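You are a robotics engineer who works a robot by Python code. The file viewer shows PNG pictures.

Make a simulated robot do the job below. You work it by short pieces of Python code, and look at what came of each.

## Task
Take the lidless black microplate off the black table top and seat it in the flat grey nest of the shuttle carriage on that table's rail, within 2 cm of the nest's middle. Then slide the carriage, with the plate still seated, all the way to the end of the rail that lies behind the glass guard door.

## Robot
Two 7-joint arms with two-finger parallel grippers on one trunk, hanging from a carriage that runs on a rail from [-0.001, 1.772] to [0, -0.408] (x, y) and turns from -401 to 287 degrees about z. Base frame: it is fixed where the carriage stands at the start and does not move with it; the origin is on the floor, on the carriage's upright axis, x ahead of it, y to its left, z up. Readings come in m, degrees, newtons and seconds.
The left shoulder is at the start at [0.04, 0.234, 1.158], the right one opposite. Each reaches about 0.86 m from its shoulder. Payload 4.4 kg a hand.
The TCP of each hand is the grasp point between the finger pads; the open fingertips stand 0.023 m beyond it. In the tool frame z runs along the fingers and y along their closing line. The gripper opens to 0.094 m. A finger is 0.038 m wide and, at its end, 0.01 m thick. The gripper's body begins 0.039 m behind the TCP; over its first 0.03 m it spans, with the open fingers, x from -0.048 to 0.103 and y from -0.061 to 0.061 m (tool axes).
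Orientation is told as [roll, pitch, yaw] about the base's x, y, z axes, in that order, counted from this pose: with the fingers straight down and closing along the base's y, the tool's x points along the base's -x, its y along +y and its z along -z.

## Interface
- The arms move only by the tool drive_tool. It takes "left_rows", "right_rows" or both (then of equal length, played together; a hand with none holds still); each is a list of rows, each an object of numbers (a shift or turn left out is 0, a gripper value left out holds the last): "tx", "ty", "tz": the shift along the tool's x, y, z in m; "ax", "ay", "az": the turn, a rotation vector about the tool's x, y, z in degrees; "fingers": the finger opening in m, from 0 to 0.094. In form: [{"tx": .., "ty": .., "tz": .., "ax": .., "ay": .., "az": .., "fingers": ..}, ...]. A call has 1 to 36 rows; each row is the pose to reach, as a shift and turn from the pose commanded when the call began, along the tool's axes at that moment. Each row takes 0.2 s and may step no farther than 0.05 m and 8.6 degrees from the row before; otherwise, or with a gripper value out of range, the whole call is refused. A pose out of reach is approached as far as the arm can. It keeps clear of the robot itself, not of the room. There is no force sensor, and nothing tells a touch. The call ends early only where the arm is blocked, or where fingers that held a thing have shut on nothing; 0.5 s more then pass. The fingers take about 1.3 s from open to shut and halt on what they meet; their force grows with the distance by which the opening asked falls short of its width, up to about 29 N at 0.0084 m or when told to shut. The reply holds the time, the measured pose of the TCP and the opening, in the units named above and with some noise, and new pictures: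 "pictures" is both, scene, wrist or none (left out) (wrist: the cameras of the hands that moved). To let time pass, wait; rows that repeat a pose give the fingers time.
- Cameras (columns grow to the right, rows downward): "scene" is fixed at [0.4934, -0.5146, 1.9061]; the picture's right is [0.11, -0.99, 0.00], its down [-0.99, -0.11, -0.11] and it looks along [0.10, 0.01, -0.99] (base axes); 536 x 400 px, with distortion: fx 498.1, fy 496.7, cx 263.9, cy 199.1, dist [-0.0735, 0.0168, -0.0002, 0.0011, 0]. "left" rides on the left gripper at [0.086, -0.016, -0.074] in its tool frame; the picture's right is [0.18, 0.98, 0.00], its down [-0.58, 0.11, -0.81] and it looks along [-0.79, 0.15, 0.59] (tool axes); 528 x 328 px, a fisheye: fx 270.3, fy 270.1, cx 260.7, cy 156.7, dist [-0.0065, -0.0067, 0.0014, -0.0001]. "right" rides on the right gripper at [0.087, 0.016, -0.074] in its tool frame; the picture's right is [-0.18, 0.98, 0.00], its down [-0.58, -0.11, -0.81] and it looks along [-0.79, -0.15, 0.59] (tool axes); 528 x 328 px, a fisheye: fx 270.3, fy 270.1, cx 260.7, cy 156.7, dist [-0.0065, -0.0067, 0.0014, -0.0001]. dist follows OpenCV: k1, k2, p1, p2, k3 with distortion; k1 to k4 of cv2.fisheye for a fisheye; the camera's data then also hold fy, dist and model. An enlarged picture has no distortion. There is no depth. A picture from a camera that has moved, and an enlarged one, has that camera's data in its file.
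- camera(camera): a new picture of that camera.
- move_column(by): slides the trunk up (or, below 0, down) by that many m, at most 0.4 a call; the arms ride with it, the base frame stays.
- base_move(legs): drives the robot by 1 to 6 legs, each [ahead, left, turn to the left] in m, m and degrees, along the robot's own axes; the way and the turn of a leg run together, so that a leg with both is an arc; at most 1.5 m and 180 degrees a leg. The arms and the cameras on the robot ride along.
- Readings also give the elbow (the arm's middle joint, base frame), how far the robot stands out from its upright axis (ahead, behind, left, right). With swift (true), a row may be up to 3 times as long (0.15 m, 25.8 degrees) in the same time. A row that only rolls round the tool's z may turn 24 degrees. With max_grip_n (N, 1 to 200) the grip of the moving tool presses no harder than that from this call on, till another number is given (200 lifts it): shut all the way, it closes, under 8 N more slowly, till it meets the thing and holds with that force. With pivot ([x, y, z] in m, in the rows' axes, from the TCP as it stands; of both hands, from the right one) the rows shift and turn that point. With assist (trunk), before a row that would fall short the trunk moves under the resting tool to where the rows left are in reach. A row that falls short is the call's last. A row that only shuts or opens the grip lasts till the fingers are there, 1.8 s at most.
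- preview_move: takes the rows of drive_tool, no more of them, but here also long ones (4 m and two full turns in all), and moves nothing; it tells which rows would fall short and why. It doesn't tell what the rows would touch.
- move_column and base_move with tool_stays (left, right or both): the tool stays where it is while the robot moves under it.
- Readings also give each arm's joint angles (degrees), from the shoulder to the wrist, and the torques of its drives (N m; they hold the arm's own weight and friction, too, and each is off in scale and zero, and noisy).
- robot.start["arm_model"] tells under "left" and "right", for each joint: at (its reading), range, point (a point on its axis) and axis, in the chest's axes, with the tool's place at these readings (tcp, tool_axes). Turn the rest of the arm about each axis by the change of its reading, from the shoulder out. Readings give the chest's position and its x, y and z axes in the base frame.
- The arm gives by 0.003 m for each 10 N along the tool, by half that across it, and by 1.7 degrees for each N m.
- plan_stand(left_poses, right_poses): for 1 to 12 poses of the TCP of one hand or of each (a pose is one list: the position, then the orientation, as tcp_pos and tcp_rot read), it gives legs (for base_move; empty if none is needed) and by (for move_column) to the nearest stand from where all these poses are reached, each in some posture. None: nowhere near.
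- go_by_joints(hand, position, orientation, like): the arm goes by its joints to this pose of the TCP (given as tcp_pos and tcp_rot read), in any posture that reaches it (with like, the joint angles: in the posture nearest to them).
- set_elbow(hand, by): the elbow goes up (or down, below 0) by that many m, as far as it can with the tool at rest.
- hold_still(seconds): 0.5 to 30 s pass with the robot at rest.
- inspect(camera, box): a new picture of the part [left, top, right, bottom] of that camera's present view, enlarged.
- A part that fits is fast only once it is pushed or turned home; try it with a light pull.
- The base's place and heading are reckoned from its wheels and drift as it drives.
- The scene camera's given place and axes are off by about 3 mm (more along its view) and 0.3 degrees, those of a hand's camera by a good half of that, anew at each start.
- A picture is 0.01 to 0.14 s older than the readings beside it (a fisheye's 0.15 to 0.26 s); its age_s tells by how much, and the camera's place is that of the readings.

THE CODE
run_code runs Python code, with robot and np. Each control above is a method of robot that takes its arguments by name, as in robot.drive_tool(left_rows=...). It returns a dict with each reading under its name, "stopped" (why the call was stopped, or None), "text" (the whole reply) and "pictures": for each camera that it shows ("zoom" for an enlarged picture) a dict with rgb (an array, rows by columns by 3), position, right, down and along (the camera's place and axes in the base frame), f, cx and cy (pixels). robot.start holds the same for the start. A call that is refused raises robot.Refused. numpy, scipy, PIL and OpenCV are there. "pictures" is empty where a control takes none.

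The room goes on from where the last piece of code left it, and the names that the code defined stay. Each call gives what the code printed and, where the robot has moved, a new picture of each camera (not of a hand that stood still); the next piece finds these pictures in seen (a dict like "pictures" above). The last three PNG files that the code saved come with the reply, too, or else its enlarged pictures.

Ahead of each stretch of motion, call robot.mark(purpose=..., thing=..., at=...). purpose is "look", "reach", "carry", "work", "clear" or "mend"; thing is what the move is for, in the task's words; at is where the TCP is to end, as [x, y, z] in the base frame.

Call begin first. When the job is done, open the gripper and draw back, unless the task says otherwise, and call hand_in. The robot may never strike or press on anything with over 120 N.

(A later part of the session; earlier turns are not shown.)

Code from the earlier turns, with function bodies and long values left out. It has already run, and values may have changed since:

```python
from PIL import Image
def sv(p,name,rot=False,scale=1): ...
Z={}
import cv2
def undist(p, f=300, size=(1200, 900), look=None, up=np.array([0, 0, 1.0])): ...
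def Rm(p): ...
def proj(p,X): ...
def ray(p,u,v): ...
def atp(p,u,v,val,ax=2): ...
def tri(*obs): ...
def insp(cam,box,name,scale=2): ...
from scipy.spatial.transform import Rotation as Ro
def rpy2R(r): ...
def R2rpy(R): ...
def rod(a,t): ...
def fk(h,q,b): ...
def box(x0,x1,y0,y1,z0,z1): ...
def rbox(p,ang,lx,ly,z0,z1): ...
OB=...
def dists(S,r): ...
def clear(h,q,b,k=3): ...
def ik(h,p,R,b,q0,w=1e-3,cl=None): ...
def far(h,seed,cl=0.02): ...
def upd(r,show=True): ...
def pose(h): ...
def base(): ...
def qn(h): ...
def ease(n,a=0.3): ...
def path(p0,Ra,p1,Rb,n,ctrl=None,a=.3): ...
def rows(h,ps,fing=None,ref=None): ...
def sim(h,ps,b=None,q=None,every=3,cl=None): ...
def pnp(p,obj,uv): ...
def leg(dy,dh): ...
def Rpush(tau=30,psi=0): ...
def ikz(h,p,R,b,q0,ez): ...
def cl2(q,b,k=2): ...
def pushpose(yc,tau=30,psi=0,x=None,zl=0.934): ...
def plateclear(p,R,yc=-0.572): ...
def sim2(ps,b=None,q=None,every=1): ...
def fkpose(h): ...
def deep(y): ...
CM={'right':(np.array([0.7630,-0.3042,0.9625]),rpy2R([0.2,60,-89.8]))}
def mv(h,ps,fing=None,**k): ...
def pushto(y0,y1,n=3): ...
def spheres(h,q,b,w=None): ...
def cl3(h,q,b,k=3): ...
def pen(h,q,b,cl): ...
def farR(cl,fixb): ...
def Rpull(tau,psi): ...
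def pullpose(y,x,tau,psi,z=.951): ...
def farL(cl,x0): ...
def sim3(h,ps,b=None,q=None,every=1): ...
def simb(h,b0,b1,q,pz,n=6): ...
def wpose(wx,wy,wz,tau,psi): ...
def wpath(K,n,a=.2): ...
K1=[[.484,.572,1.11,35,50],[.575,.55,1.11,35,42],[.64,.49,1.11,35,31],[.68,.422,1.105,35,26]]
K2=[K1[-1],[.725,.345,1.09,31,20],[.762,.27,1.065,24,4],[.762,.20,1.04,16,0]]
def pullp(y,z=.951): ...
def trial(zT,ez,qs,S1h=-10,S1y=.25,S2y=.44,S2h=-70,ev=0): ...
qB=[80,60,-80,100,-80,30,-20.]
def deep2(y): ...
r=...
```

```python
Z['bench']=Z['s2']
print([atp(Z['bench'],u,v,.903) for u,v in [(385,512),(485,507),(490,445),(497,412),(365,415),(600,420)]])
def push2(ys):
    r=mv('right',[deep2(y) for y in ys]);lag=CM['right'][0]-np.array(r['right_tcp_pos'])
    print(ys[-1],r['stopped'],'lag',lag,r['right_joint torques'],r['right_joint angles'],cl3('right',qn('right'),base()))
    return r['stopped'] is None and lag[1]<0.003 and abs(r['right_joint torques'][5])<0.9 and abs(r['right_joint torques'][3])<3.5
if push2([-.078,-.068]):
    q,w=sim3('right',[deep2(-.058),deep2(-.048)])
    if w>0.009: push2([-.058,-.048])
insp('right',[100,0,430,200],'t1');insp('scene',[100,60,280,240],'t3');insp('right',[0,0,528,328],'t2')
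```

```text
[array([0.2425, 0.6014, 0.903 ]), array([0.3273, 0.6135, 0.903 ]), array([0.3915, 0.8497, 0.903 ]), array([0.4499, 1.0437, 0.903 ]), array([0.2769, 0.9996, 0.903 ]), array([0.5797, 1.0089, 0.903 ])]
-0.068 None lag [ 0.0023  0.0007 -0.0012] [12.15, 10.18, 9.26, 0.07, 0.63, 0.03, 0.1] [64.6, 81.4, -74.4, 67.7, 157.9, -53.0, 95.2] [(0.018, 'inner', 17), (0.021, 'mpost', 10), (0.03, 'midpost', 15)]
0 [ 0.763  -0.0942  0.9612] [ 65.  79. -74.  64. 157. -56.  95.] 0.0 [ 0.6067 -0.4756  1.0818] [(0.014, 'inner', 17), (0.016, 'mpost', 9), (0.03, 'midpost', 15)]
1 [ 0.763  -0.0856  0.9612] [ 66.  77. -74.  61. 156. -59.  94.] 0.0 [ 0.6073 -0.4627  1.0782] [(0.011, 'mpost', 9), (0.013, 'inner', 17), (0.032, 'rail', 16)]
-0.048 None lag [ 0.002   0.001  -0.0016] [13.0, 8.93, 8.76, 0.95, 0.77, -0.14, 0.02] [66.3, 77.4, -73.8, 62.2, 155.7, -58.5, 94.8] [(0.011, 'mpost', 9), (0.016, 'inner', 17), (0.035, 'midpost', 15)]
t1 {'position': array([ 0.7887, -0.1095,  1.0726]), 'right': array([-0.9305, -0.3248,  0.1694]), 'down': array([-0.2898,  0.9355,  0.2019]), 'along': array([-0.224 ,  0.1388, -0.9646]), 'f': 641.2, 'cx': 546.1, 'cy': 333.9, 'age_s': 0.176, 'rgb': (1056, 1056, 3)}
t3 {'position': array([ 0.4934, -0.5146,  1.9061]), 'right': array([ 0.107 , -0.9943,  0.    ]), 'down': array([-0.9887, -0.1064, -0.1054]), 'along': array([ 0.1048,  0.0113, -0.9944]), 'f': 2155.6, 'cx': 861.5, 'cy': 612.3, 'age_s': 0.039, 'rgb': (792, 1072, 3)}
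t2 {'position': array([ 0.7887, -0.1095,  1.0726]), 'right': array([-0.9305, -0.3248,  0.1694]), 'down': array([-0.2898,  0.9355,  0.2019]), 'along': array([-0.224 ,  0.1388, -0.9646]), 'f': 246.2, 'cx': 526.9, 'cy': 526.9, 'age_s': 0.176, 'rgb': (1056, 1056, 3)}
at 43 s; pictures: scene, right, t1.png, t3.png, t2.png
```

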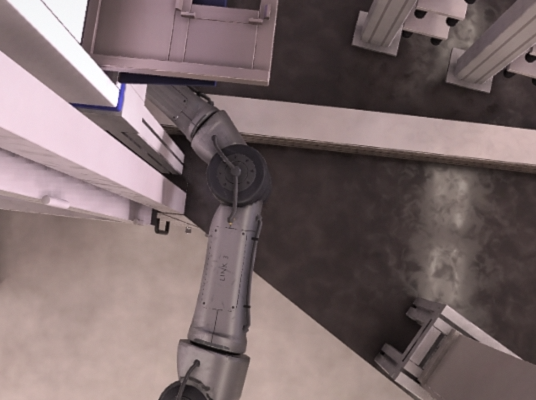

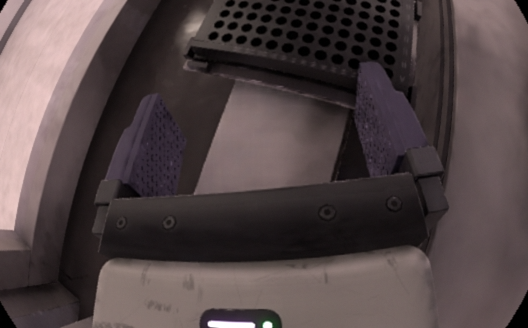

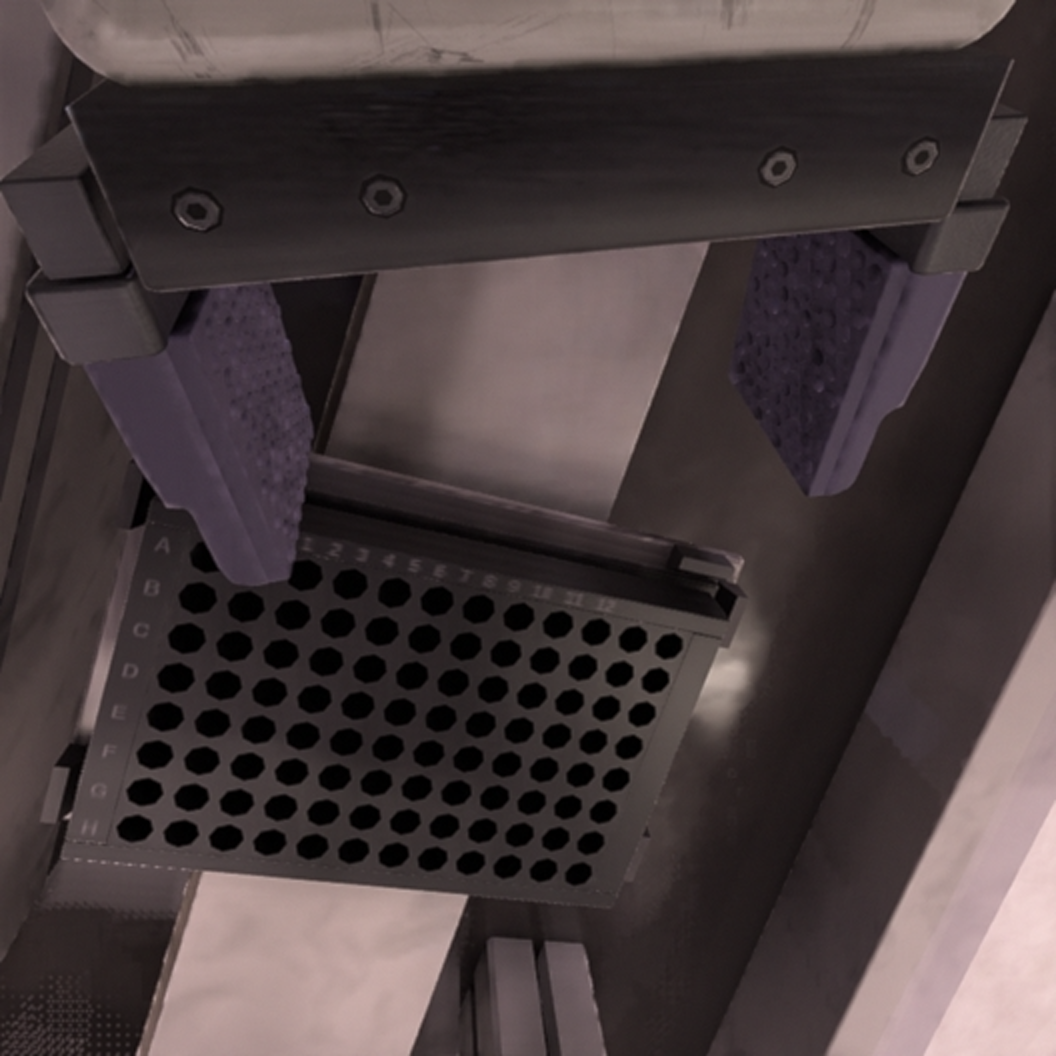

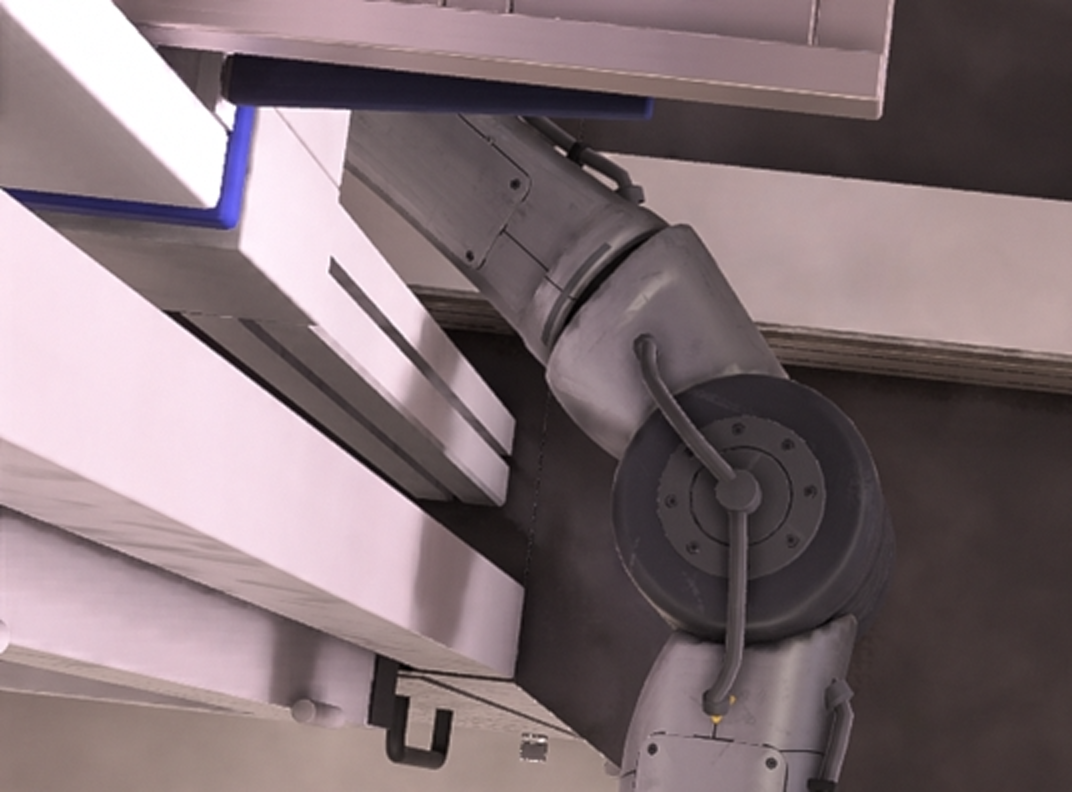

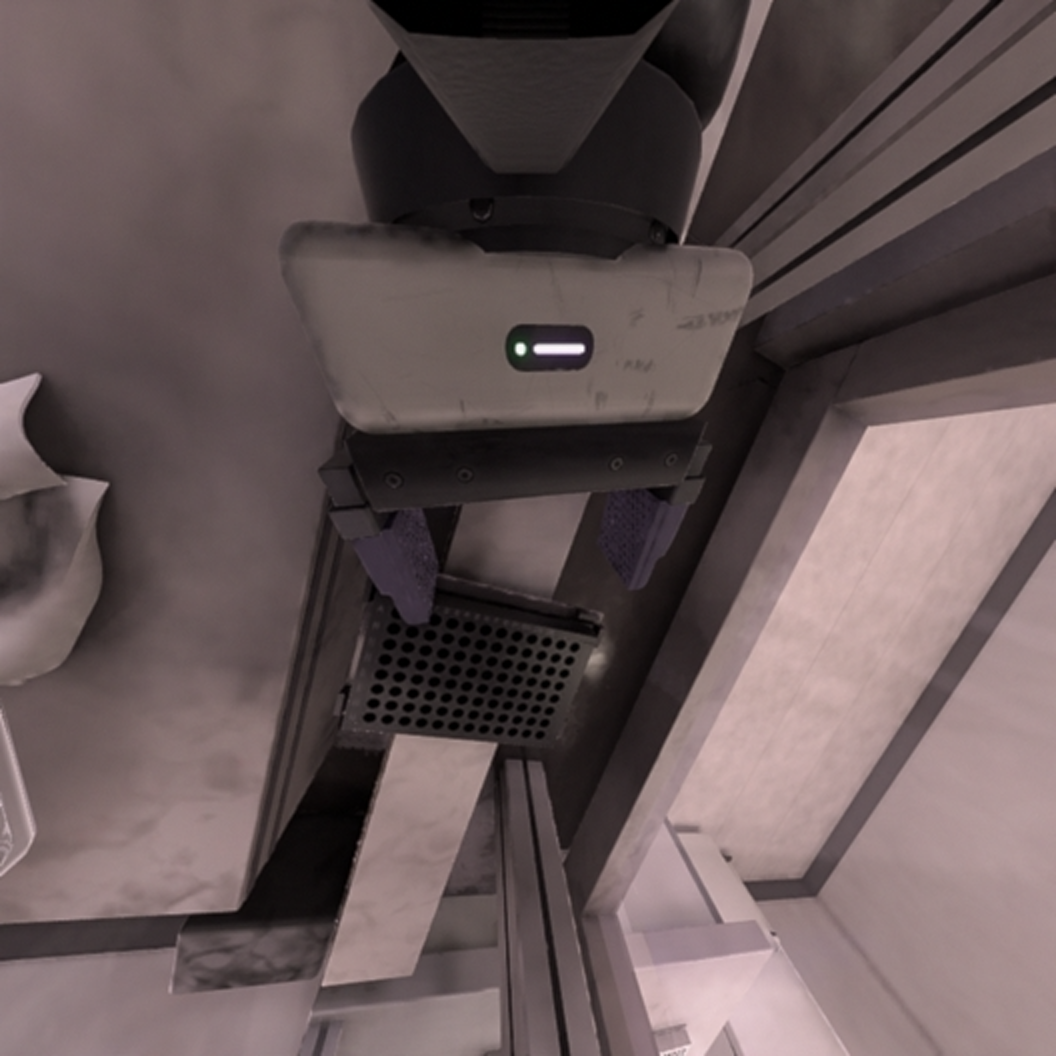

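```python
c,Rp=pnp(Z['t1'],[[.0495,.0315,0],[.0495,-.0225,0],[-.0495,.0315,0],[-.0495,-.0315,0]],[(135,829),(197,599),(578,873),(668,645)]);print(c,Ro.from_matrix(Rp).as_euler('xyz',degrees=True))
OB['tube']=box(.43,.47,1.02,1.07,.9,1.04);OB['rack']=box(.57,.72,.95,1.1,.9,1.04);OB['things']=box(.15,.5,.59,1.2,.9,.935)
ys=-.048+ease(16,.25)*(-.39+.048)
out=[]
for y_ in ys:
    p,R=deep2(y_) if y_>-.088 else deep(y_)
    out.append((p+[np.interp(-y_,[.15,.27],[0,.008]),0,np.interp(-y_,[.055,.15],[0,.02])],R))
qR,w=sim3('right',out,every=2);print(w)
zT=base()[2];S1=(.25,-10,zT);S2=(.44,-70,zT)
qL,e=ikz('left',*wpose(*K1[0]),S1,np.array(qB),1.107);print(qL,e)
b0=np.array(base());SW=[]
for t in np.linspace(0,1,13):
    b=tuple(b0+(np.array(S1)-b0)*t);print(np.round(b,2),fk('right',qR,b)[0],cl3('right',qR,b,2),fk('left',qL,b)[0],cl3('left',qL,b,2));SW.append(spheres('right',qR,b)[0][[6,15,22]])
for t in np.linspace(0,1,5):
    b=tuple(np.array(S1)+(np.array(S2)-np.array(S1))*t);print(fk('right',qR,b)[0],fk('right',qR,b)[2][3]);SW.append(spheres('right',qR,b)[0][[6,15,22]])
```

```text
[ 0.7592 -0.0002  0.9514] [-0.1215 -0.0876  0.641 ]
0 [ 0.763  -0.0886  0.9612] [ 66.  78. -74.  62. 156. -58.  94.] 0.0 [ 0.6071 -0.4674  1.0791] [(0.013, 'inner', 17), (0.013, 'mpost', 9), (0.032, 'midpost', 15)]
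2 [ 0.7658 -0.1132  0.9672] [ 66.  83. -75.  69. 153. -54.  99.] 0.0 [ 0.605  -0.4968  1.092 ] [(0.021, 'inner', 17), (0.025, 'midpost', 15), (0.025, 'mpost', 10)]
4 [ 0.7676 -0.1619  0.9795] [ 66.  91. -76.  76. 151. -50. 104.] 0.0 [ 0.5954 -0.545   1.1129] [(0.027, 'inner', 23), (0.028, 'midpost', 15), (0.047, 'mpost', 11)]
6 [ 0.7696 -0.2135  0.983 ] [ 65.  99. -79.  83. 156. -44. 103.] 0.0 [ 0.5784 -0.5913  1.1336] [(0.023, 'inner', 23), (0.035, 'mpost', 18), (0.038, 'midpost', 17)]
8 [ 0.7728 -0.2648  0.983 ] [ 66. 106. -83.  88. 160. -40. 101.] 0.0 [ 0.5576 -0.6301  1.1499] [(0.019, 'inner', 23), (0.031, 'mpost', 18), (0.039, 'midpost', 17)]
10 [ 0.774  -0.3195  0.983 ] [ 69. 112. -88.  89. 163. -42.  97.] 0.0 [ 0.5353 -0.6625  1.1583] [(0.035, 'inner', 23), (0.036, 'mpost', 21), (0.046, 'midpost', 24)]
12 [ 0.774 -0.373  0.983] [ 72. 117. -92.  88. 164. -47.  93.] 0.0 [ 0.5144 -0.6886  1.1578] [(0.042, 'mpost', 22), (0.051, 'midpost', 24), (0.063, 'rail', 16)]
14 [ 0.774  -0.4015  0.983 ] [ 74. 120. -94.  87. 164. -50.  92.] 0.0 [ 0.5035 -0.7007  1.1561] [(0.061, 'mpost', 22), (0.063, 'rail', 16), (0.068, 'midpost', 24)]
15 [ 0.774 -0.405  0.983] [ 75. 120. -94.  87. 164. -51.  92.] 0.0 [ 0.5022 -0.7022  1.1559] [(0.063, 'rail', 16), (0.064, 'mpost', 22), (0.07, 'midpost', 24)]
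0.013
[  83.995    76.8519  -84.1525  118.1095 -106.4607   37.142    18.7371] 5.048760444182958e-08
[-0.4  70.2   1.12] [ 0.774 -0.405  0.983] [(0.063, 'rail', 16), (0.064, 'mpost', 22)] [-0.1335  0.2172  1.0171] [(0.344, 'bench', 22), (0.448, 'things', 22)]
[-0.35 63.51  1.12] [ 0.7682 -0.4409  0.983 ] [(0.063, 'rail', 16), (0.089, 'mpost', 22)] [-0.0608  0.2827  1.0171] [(0.253, 'bench', 22), (0.354, 'things', 22)]
[-0.29 56.83  1.12] [ 0.7519 -0.4755  0.983 ] [(0.063, 'rail', 16), (0.08, 'dev', 25)] [0.0128 0.3397 1.0171] [(0.174, 'bench', 21), (0.272, 'things', 22)]
[-0.24 50.15  1.12] [ 0.7254 -0.5075  0.983 ] [(0.061, 'dev', 25), (0.067, 'rail', 16)] [0.0862 0.3881 1.0171] [(0.108, 'bench', 21), (0.206, 'things', 22)]
[-0.18 43.46  1.12] [ 0.6891 -0.536   0.983 ] [(0.056, 'dev', 25), (0.068, 'stand', 25)] [0.1585 0.428  1.0171] [(0.087, 'bench', 21), (0.162, 'things', 21)]
[-0.13 36.78  1.12] [ 0.6434 -0.5596  0.983 ] [(0.078, 'dev', 27), (0.094, 'stand', 25)] [0.2286 0.4596 1.0171] [(0.086, 'bench', 21), (0.128, 'things', 18)]
[-0.08 30.1   1.12] [ 0.5889 -0.5773  0.983 ] [(0.086, 'dev', 7), (0.091, 'stand', 9)] [0.2955 0.4832 1.0171] [(0.086, 'bench', 21), (0.11, 'things', 18)]
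[-0.02 23.42  1.12] [ 0.5265 -0.5883  0.983 ] [(0.085, 'stand', 11), (0.097, 'dev', 11)] [0.3585 0.4992 1.0171] [(0.086, 'bench', 21), (0.1, 'things', 18)]
[ 0.03 16.73  1.12] [ 0.4569 -0.5915  0.983 ] [(0.06, 'stand', 15), (0.086, 'dev', 15)] [0.4166 0.5081 1.0171] [(0.072, 'shaker', 21), (0.086, 'bench', 21)]
[ 0.09 10.05  1.12] [ 0.3811 -0.5863  0.983 ] [(0.074, 'stand', 15), (0.097, 'table2', 23)] [0.469  0.5106 1.0171] [(0.043, 'shaker', 18), (0.086, 'bench', 21)]
[0.14 3.37 1.12] [ 0.3001 -0.5718  0.983 ] [(0.104, 'table2', 23), (0.113, 'stand', 17)] [0.5151 0.5073 1.0171] [(0.041, 'shaker', 18), (0.085, 'things', 26)]
[ 0.2  -3.32  1.12] [ 0.215  -0.5477  0.983 ] [(0.158, 'table2', 23), (0.173, 'stand', 24)] [0.5541 0.4991 1.0171] [(0.042, 'shaker', 18), (0.082, 'things', 26)]
[  0.25 -10.     1.12] [ 0.127  -0.5135  0.983 ] [(0.24, 'table2', 23), (0.241, 'stand', 24)] [0.5857 0.4867 1.0171] [(0.047, 'shaker', 18), (0.074, 'gpost2', 24)]
[ 0.127  -0.5135  0.983 ] [-0.212  -0.2963  1.1559]
[-0.0749 -0.4729  0.983 ] [-0.3462 -0.1753  1.1559]
[-0.2718 -0.3797  0.983 ] [-0.4568 -0.0221  1.1559]
[-0.4501 -0.2372  0.983 ] [-0.5362  0.1562  1.1559]
[-0.5977 -0.0518  0.983 ] [-0.5791  0.3505  1.1559]
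at 43 s; pictures: none, as the robot has not moved
```

```python
out=[(p-[np.interp(-p[1],[.18,.29],[0,.005]),0,0],R) for p,R in out]
robot.mark(purpose='clear',thing='shuttle carriage',at=out[-1][0].tolist())
rr=rows('right',out,ref=CM['right']);lr=[{'fingers':0.0} for _ in rr]
t=robot.preview_move(right_rows=rr,left_rows=lr)['text'];print(t)
if 'every row' in t:
    r=upd(robot.drive_tool(right_rows=rr,left_rows=lr));CM['right']=out[-1]
    U=insp('right',[0,0,528,328],'u1');V=insp('left',[0,0,528,328],'u2')
    for nm,I in (('u1',U),('u2',V),('g1b',Z['g1'])):
        im=I['rgb'].copy()
        for s in np.concatenate(SW):
            if (s-I['position'])@I['along']>0.02:
                u=proj(I,s)[0];cv2.circle(im,(int(u[0]),int(u[1])),3,(255,0,0),-1)
            s=s*[1,1,0]
            if (s-I['position'])@I['along']>0.02:
                u=proj(I,s)[0];cv2.circle(im,(int(u[0]),int(u[1])),3,(0,160,0),-1)
        Image.fromarray(im).save(nm+'.png')
```

```text
every row is in reach
time_s: 46.5
left_tcp_pos: [0.1569, -0.0533, 1.1089]
left_tcp_rot: [-0.3, -29.8, 60.2]
left_width: 0.0002
left_joint angles: [106.8, 14.5, -80.5, 124.3, 81.7, -97.0, 99.2]
left_joint torques: [16.31, -0.7, 7.38, -1.71, -0.48, -0.14, 0.21]
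left_elbow: [-0.1469, 0.0687, 1.227]
right_tcp_pos: [0.7668, -0.4055, 0.9836]
right_tcp_rot: [0.3, 60.3, -89.3]
right_width: 0.094
right_joint angles: [95.2, 121.9, -99.6, 88.4, 144.6, -55.8, 105.0]
right_joint torques: [-3.4, -1.79, 9.84, 0.82, 0.67, 0.32, 0.07]
right_elbow: [0.4922, -0.7148, 1.095]
left joints allow a turn about the tool's z of: [270.0, -70.0]
right joints allow a turn about the tool's z of: [80.0, -300.0]
trunk travel left (down, up): [-0.252, 0.518]
robot x, y, heading: [-0.0021, -0.4015, 70.1]
stands out: [0.47, 0.202, 0.369, 0.832]
chest position: [0.0002, -0.4003, 1.1162]
chest axes: [[0.3388, 0.9409, 0.0], [-0.9409, 0.3388, 0.0], [0.0, 0.0, 1.0]]
u1 {'position': array([ 0.7831, -0.4277,  1.095 ]), 'right': array([-0.9838,  0.0856,  0.1574]), 'down': array([0.103 , 0.989 , 0.1059]), 'along': array([-0.1466,  0.1204, -0.9819]), 'f': 246.2, 'cx': 526.9, 'cy': 526.9, 'age_s': 0.169, 'rgb': (1056, 1056, 3)}
u2 {'position': array([ 0.1149, -0.1587,  1.1308]), 'right': array([ 0.9319, -0.35  ,  0.0957]), 'down': array([ 0.0463, -0.1471, -0.988 ]), 'along': array([ 0.3599,  0.9251, -0.1209]), 'f': 246.2, 'cx': 526.9, 'cy': 526.9, 'age_s': 0.227, 'rgb': (1056, 1056, 3)}
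at 47 s; pictures: scene, right, left, u1.png, u2.png, g1b.png
```

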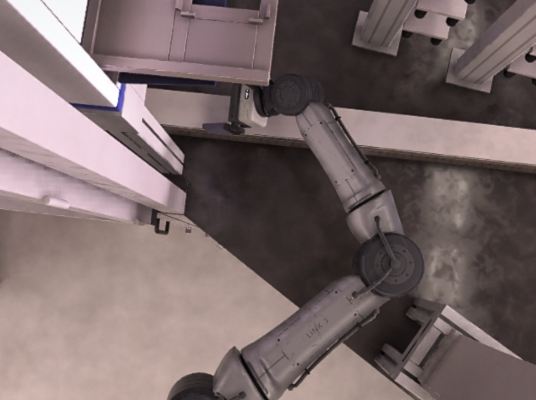

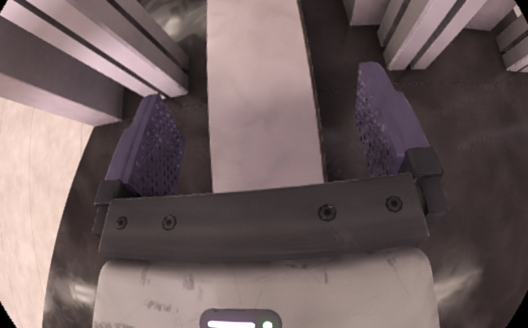

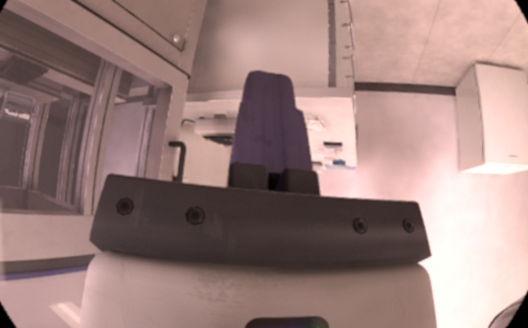

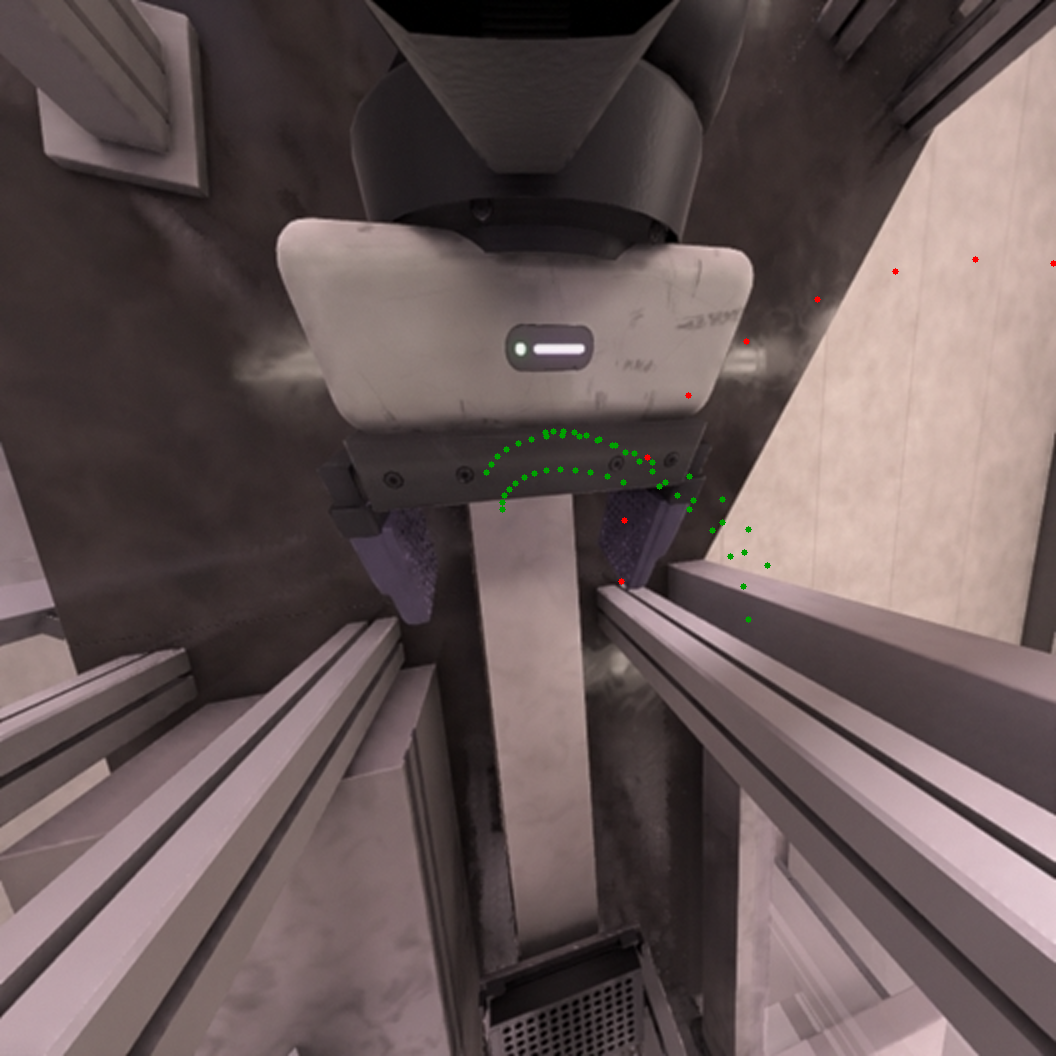

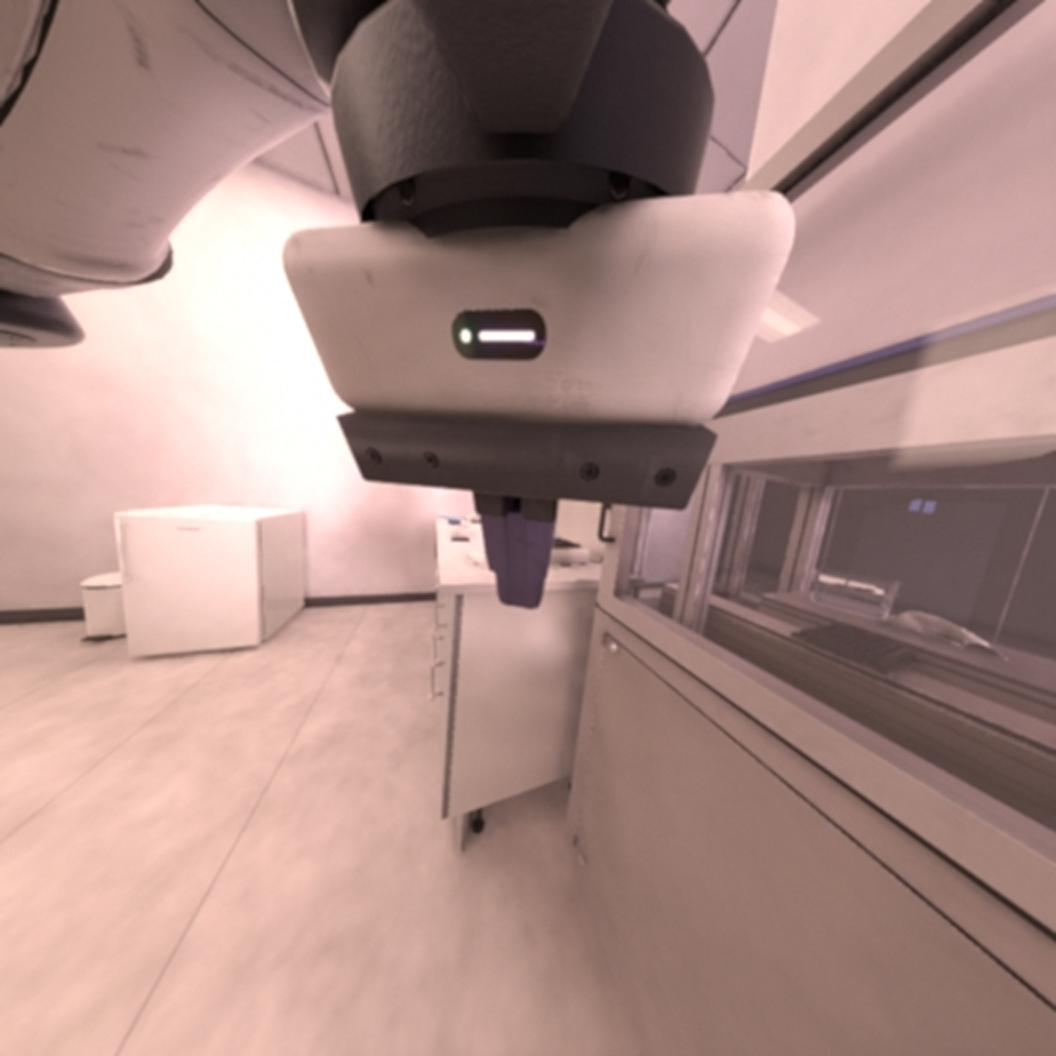

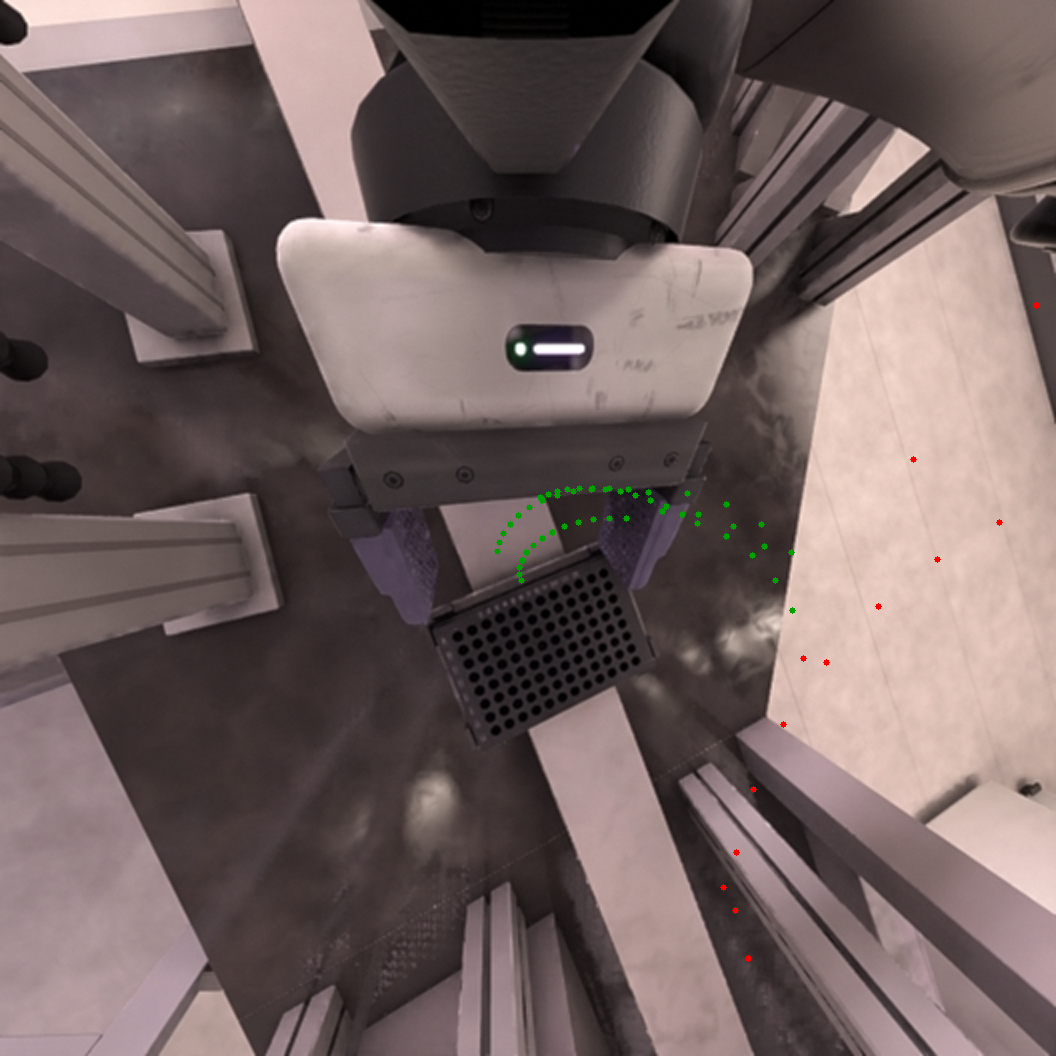

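```python
qR=qn('right');b0=np.array(base())
K1=[[.475,.58,1.115,35,50],[.575,.555,1.11,35,42],[.64,.49,1.11,35,31],[.68,.422,1.105,35,26]]
for S1 in [(.25,-10,zT),(.28,-8,zT),(.30,-8,zT)]:
    qL,e=ikz('left',*wpose(*K1[0]),S1,np.array(qB),1.107)
    w=[(cl3('right',qR,tuple(b0+(np.array(S1)-b0)*t),1)[0],cl3('left',qL,tuple(b0+(np.array(S1)-b0)*t),1)[0]) for t in np.linspace(0,1,25)]
    print(S1,qL.round(),min(x[0] for x in w),min(x[1] for x in w))
    trial(zT,1.107,qB,S1[1],S1[0])
S1=(.30,-8,zT);qL,e=ikz('left',*wpose(*K1[0]),S1,np.array(qB),1.107)
for t in np.linspace(0,1,9):
    q=qn('left')+(qL-qn('left'))*t;print(fk('left',q,base())[0],cl3('left',q,base(),1))
```

```text
(0.25, -10, 1.1159) [  83.   79.  -82.  119. -105.   38.   17.] (0.025, 'stand', 25) (0.044, 'shaker', 18)
zT 1.1159 ez 1.107 [  83.   79.  -82.  119. -105.   38.   17.] 0.0 [(0.048, 'shaker', 18), (0.082, 'gpost2', 24), (0.082, 'things', 26)]
base [  0.44  -70.      1.116] [ 78. 113. -85. 111. -95.  28.   9.] [0.5313 0.7108 1.1422] [(0.041, 'gpost2', 15), (0.042, 'upright', 15), (0.061, 'wall', 15)]
  deep [ 71.  74. -77.  72. -28.  24. -70.] [0.608  0.4857 1.0795] [(0.022, 'gpost2', 27), (0.029, 'cbox', 5), (0.035, 'mpost2', 15)]
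  end [  71.  109.  -81.  106. -100.   36.   19.] [0.5452 0.69   1.1518] 0.004 0.022 0.018
(0.28, -8, 1.1159) [  85.   72.  -85.  119. -111.   39.   25.] (0.037, 'stand', 25) (0.046, 'shaker', 18)
zT 1.1159 ez 1.107 [  85.   72.  -85.  119. -111.   39.   25.] 0.0 [(0.048, 'shaker', 18), (0.082, 'gpost2', 24), (0.082, 'things', 26)]
base [  0.44  -70.      1.116] [ 80. 113. -86. 111. -95.  29.   9.] [0.5313 0.7113 1.1379] [(0.041, 'gpost2', 15), (0.042, 'upright', 15), (0.06, 'shaker', 26)]
  deep [ 72.  74. -78.  72. -27.  24. -71.] [0.6081 0.4855 1.0811] [(0.022, 'gpost2', 27), (0.029, 'cbox', 5), (0.035, 'mpost2', 15)]
  end [  73.  109.  -82.  106. -100.   37.   18.] [0.5452 0.6907 1.1486] 0.006 0.022 0.018
(0.3, -8, 1.1159) [  86.   70.  -85.  120. -114.   40.   29.] (0.042, 'stand', 25) (0.046, 'shaker', 18)
zT 1.1159 ez 1.107 [  86.   70.  -85.  120. -114.   40.   29.] 0.0 [(0.048, 'shaker', 18), (0.082, 'gpost2', 24), (0.082, 'things', 26)]
base [  0.44  -70.      1.116] [ 81. 113. -86. 111. -96.  29.   9.] [0.5313 0.7114 1.1368] [(0.041, 'gpost2', 15), (0.042, 'upright', 15), (0.059, 'shaker', 26)]
  deep [ 72.  74. -78.  72. -27.  24. -71.] [0.6081 0.4855 1.0814] [(0.022, 'gpost2', 27), (0.029, 'cbox', 5), (0.035, 'mpost2', 15)]
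  end [  73.  109.  -82.  106. -100.   37.   18.] [0.5452 0.6908 1.1477] 0.005 0.022 0.018
[ 0.1566 -0.0527  1.1093] [(0.314, 'door', 18)]
[0.1942 0.0083 1.1459] [(0.295, 'door', 21)]
[0.2    0.0568 1.1979] [(0.289, 'door', 21)]
[0.1801 0.0809 1.2397] [(0.31, 'door', 21)]
[0.1497 0.0842 1.2501] [(0.34, 'door', 22)]
[0.1181 0.0846 1.2202] [(0.371, 'door', 21)]
[0.0803 0.1025 1.1574] [(0.378, 'bench', 19)]
[0.0209 0.146  1.0825] [(0.345, 'bench', 22)]
[-0.0726  0.204   1.0224] [(0.314, 'bench', 22)]
at 47 s; pictures: none, as the robot has not moved
```

```python
p,R,_=fk('left',qL,base())
robot.mark(purpose='reach',thing='shuttle carriage, from the open left side of the guard',at=pullp(.025)[0].tolist())
r=upd(robot.go_by_joints(hand='left',position=p.tolist(),orientation=R2rpy(R).tolist(),like=qL.tolist()))
V=insp('left',[0,0,528,328],'v1')
print(proj(V,[[0,base()[0],z] for z in(.6,.7,.8,.9)]))
```

```text
time_s: 51.9
left_tcp_pos: [-0.0736, 0.2035, 1.021]
left_tcp_rot: [0.4, 55.1, -141.2]
left_width: 0.0002
left_joint angles: [85.2, 69.6, -84.3, 120.0, -114.2, 40.6, 29.2]
left_joint torques: [13.04, -1.1, 8.99, 1.08, -0.33, -0.87, 0.23]
left_elbow: [-0.4729, -0.0205, 1.1045]
right_tcp_pos: [0.767, -0.4054, 0.9838]
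right_tcp_rot: [0.3, 60.3, -89.3]
right_width: 0.094
right_joint angles: [94.7, 121.8, -99.3, 88.4, 145.0, -55.6, 104.8]
right_joint torques: [-3.07, -0.94, 9.86, 0.62, 0.7, 0.28, 0.06]
right_elbow: [0.4911, -0.7171, 1.0972]
trunk travel left (down, up): [-0.252, 0.518]
robot x, y, heading: [-0.0021, -0.4015, 70.1]
stands out: [0.574, 0.202, 0.646, 0.832]
chest position: [0.0003, -0.4003, 1.1157]
chest axes: [[0.3388, 0.9409, 0.0], [-0.9409, 0.3388, 0.0], [0.0, 0.0, 1.0]]
v1 {'position': array([-0.094 ,  0.2094,  1.1372]), 'right': array([-0.693 ,  0.7041, -0.155 ]), 'down': array([0.7112, 0.7029, 0.0138]), 'along': array([ 0.1187, -0.1007, -0.9878]), 'f': 246.2, 'cx': 526.9, 'cy': 526.9, 'age_s': 0.223, 'rgb': (1056, 1056, 3)}
[[359.0802 376.242 ]
 [318.651  347.4124]
 [258.5315 304.5419]
 [159.7064 234.0709]]
at 52 s; pictures: scene, left, v1.png
```

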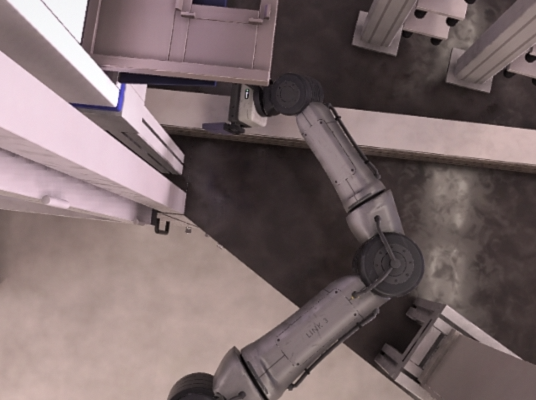

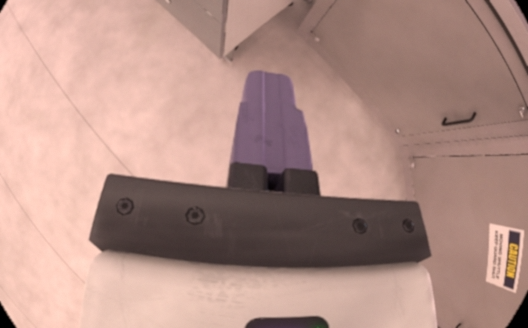

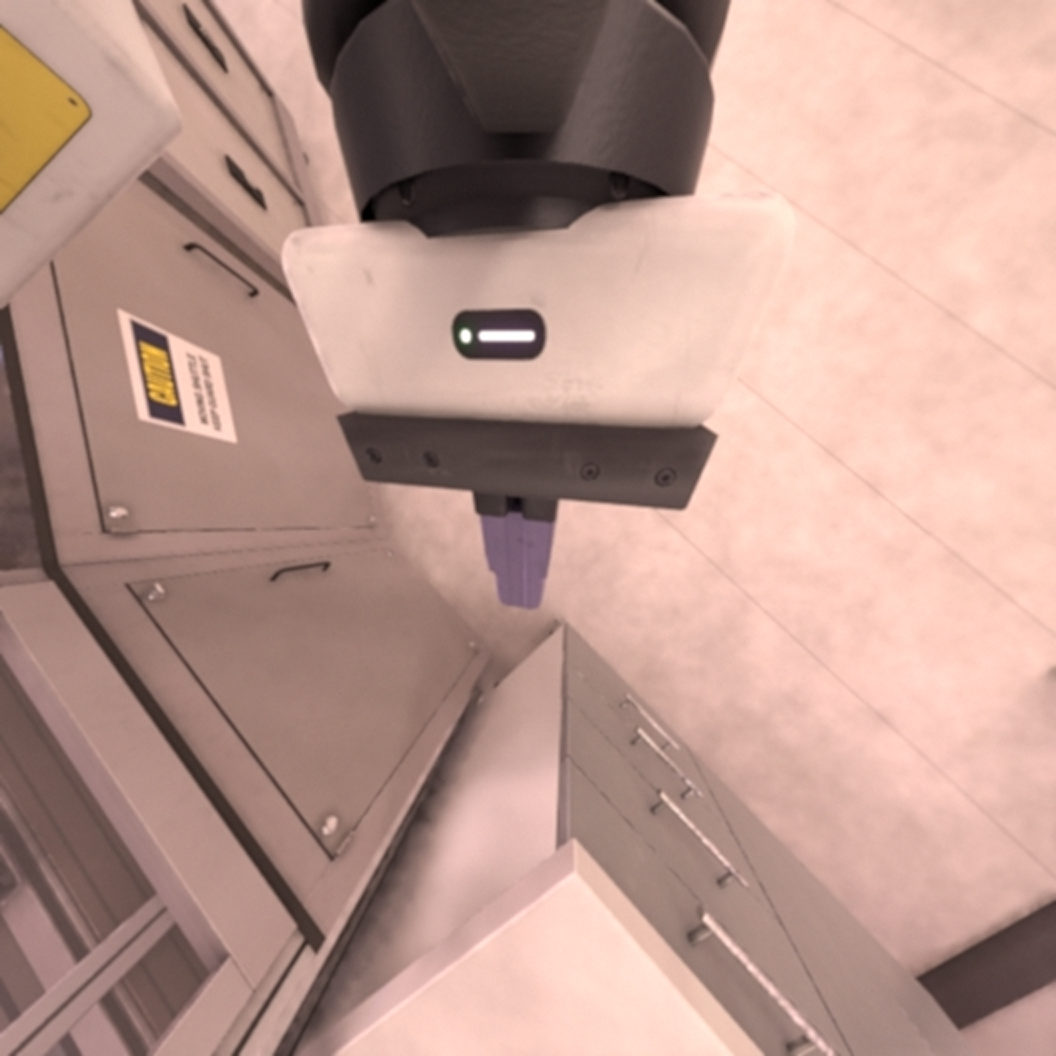

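```python
b=base();Rc=rod([0,0,1],np.radians(b[1]));oc=np.array([0,b[0],b[2]])
for xf in (.08,.094,.11,.13):
    o=Rc.T@(V['position']-oc);res=[]
    for uv in [(182,128),(90,222),(0,310)]:
        d=Rc.T@ray(V,*uv);res.append(o+d*(xf-o[0])/d[0])
    print(xf,res)
print('bench corner',atp(V,575,876,.903),atp(V,760,1055,.903),atp(V,330,1055,.903))
print('guard corner',atp(V,305,935,.86),atp(V,252,985,.873),atp(V,55,565,.86))
```

```text
0.08 [array([ 0.08  ,  0.1433, -0.1516]), array([ 0.08  ,  0.0098, -0.153 ]), array([ 0.08  , -0.1425, -0.1534])]
0.094 [array([ 0.094 ,  0.1479, -0.1464]), array([ 0.094 ,  0.0185, -0.1478]), array([ 0.094 , -0.1293, -0.1481])]
0.11 [array([ 0.11  ,  0.1531, -0.1404]), array([ 0.11  ,  0.0284, -0.1417]), array([ 0.11  , -0.1141, -0.142 ])]
0.13 [array([ 0.13  ,  0.1597, -0.1329]), array([ 0.13  ,  0.0407, -0.1342]), array([ 0.13  , -0.0952, -0.1344])]
bench corner [0.1386 0.4518 0.903 ] [0.1154 0.6489 0.903 ] [0.5232 0.4463 0.903 ]
guard corner [0.5517 0.3538 0.86  ] [0.6479 0.3504 0.873 ] [ 0.5328 -0.3307  0.86  ]
at 52 s; pictures: none, as the robot has not moved
```

```python
b0=base();L=leg(S1[0]-b0[0],S1[1]-b0[1]);print(L)
r=upd(robot.base_move(legs=[L]));print(cl3('left',qn('left'),base()))
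insp('left',[0,0,528,328],'w1');insp('right',[0,0,528,328],'w2')
```

```text
[0.3913894379712315, 0.6488517497499529, -78.19702673105525]
time_s: 56.3
left_tcp_pos: [0.5773, 0.494, 1.0226]
left_tcp_rot: [-0.1, 55.0, 139.8]
left_width: 0.0002
left_joint angles: [85.2, 69.4, -84.3, 120.0, -114.6, 40.8, 29.3]
left_joint torques: [13.62, -0.25, 8.88, 1.24, -0.2, -0.86, 0.2]
left_elbow: [0.2794, 0.8388, 1.1052]
right_tcp_pos: [0.1512, -0.4531, 0.9843]
right_tcp_rot: [0.4, 60.2, -167.6]
right_width: 0.094
right_joint angles: [94.7, 121.7, -99.3, 88.3, 145.0, -55.7, 104.8]
right_joint torques: [-3.19, -1.18, 9.79, 0.64, 0.71, 0.26, 0.08]
right_elbow: [-0.21, -0.2419, 1.0951]
trunk travel left (down, up): [-0.252, 0.518]
robot x, y, heading: [0.0018, 0.3025, -8.1]
stands out: [0.574, 0.202, 0.646, 0.833]
chest position: [-0.0008, 0.3008, 1.1151]
chest axes: [[0.9899, -0.142, -0.0001], [0.142, 0.9899, 0.0002], [0.0001, -0.0002, 1.0]]
cut short: leg 1
[(0.048, 'shaker', 18), (0.08, 'things', 26), (0.081, 'gpost2', 24)]
w1 {'position': array([0.5779, 0.5136, 1.1369]), 'right': array([ 0.5516,  0.8207, -0.1489]), 'down': array([ 0.8312, -0.5559,  0.0144]), 'along': array([-0.0709, -0.1317, -0.9887]), 'f': 246.2, 'cx': 526.9, 'cy': 526.9, 'age_s': 0.208, 'rgb': (1056, 1056, 3)}
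w2 {'position': array([ 0.132 , -0.4714,  1.0957]), 'right': array([-0.1138,  0.9809,  0.1577]), 'down': array([0.9896, 0.098 , 0.1051]), 'along': array([ 0.0877,  0.168 , -0.9819]), 'f': 246.2, 'cx': 526.9, 'cy': 526.9, 'age_s': 0.184, 'rgb': (1056, 1056, 3)}
at 56 s; pictures: scene, right, left, w1.png, w2.png
```

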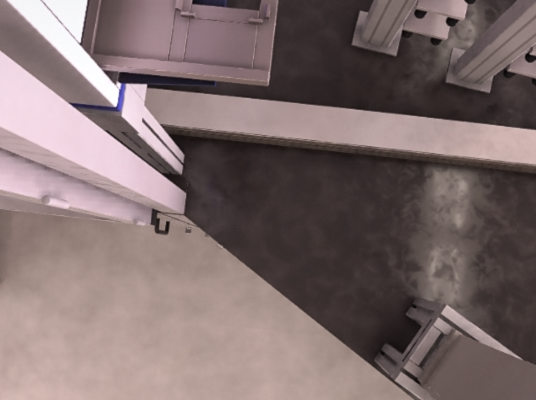

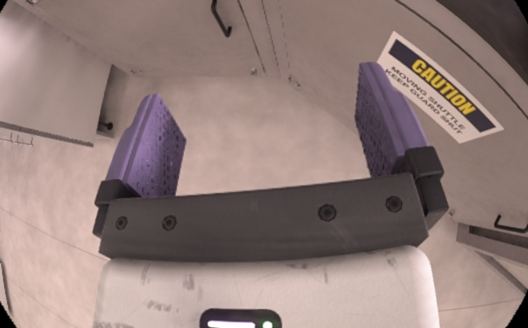

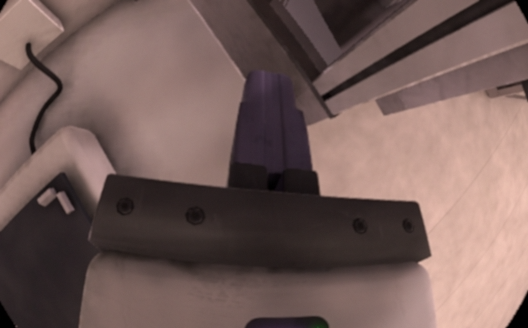

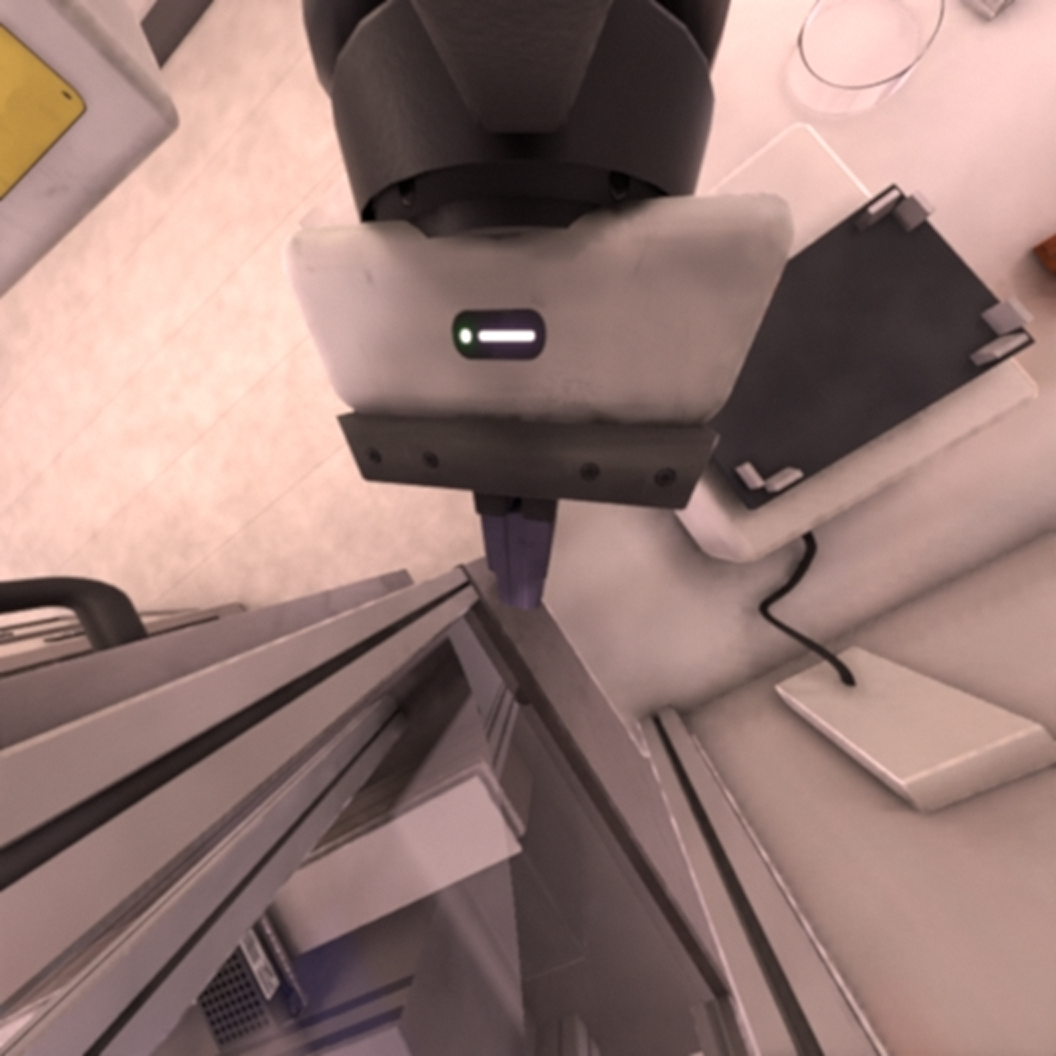

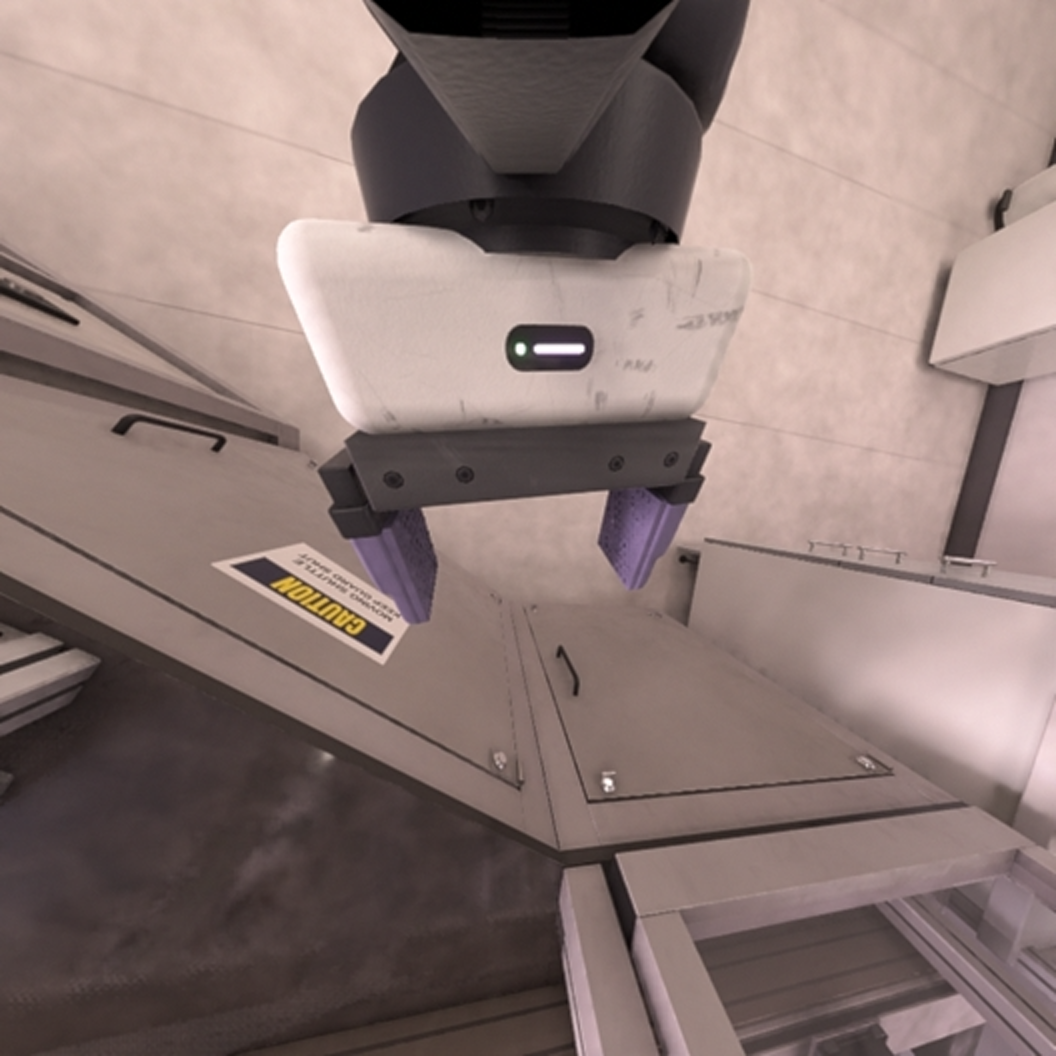

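```python
Wv=Z['w1']
print('table edge',[atp(Wv,u,v,.86) for u,v in [(465,566),(478,592),(600,790),(727,992),(706,1003),(463,617)]])
sock=[atp(Wv,u,v,.74,0) for u,v in [(776,688),(905,787),(1040,726)]];print(sock)
for yg in (.34,.36,.38): print(yg,proj(Wv,[[s[0],2*yg-s[1],s[2]] for s in sock]).round())
print('rail end',atp(Wv,476,774,.928),atp(Wv,522,851,.928))
insp('left',[200,0,400,110],'x1');insp('left',[170,0,400,5],'x2')
im=Wv['rgb'][560:,180:780].astype(float);im=np.clip((im-50)*2.2,0,255).astype(np.uint8);Image.fromarray(im).resize((1200,992),Image.LANCZOS).save('x3.png')
```

```text
table edge [array([0.5553, 0.3892, 0.86  ]), array([0.5893, 0.3856, 0.86  ]), array([0.8449, 0.3824, 0.86  ]), array([1.0761, 0.3819, 0.86  ]), array([1.0797, 0.3557, 0.86  ]), array([0.6043, 0.3529, 0.86  ])]
[array([0.74  , 0.5663, 0.9593]), array([0.74  , 0.5666, 1.0191]), array([0.74  , 0.6181, 1.0177])]
0.34 [[ 286.  929.]
 [ 181. 1082.]
 [ 136. 1097.]]
0.36 [[ 318.  914.]
 [ 222. 1065.]
 [ 173. 1082.]]
0.38 [[ 352.  897.]
 [ 266. 1047.]
 [ 213. 1065.]]
rail end [0.7217 0.3233 0.928 ] [0.7966 0.3235 0.928 ]
x1 {'position': array([0.5779, 0.5136, 1.1369]), 'right': array([ 0.5516,  0.8207, -0.1489]), 'down': array([ 0.8312, -0.5559,  0.0144]), 'along': array([-0.0709, -0.1317, -0.9887]), 'f': 1150.0, 'cx': 755.7, 'cy': -0.2999999999999545, 'age_s': 0.208, 'rgb': (1056, 1056, 3)}
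x2 {'position': array([0.5779, 0.5136, 1.1369]), 'right': array([ 0.5516,  0.8207, -0.1489]), 'down': array([ 0.8312, -0.5559,  0.0144]), 'along': array([-0.0709, -0.1317, -0.9887]), 'f': 998.8, 'cx': 656.1, 'cy': -159.70000000000005, 'age_s': 0.208, 'rgb': (1056, 1056, 3)}
at 56 s; pictures: x1.png, x2.png, x3.png
```

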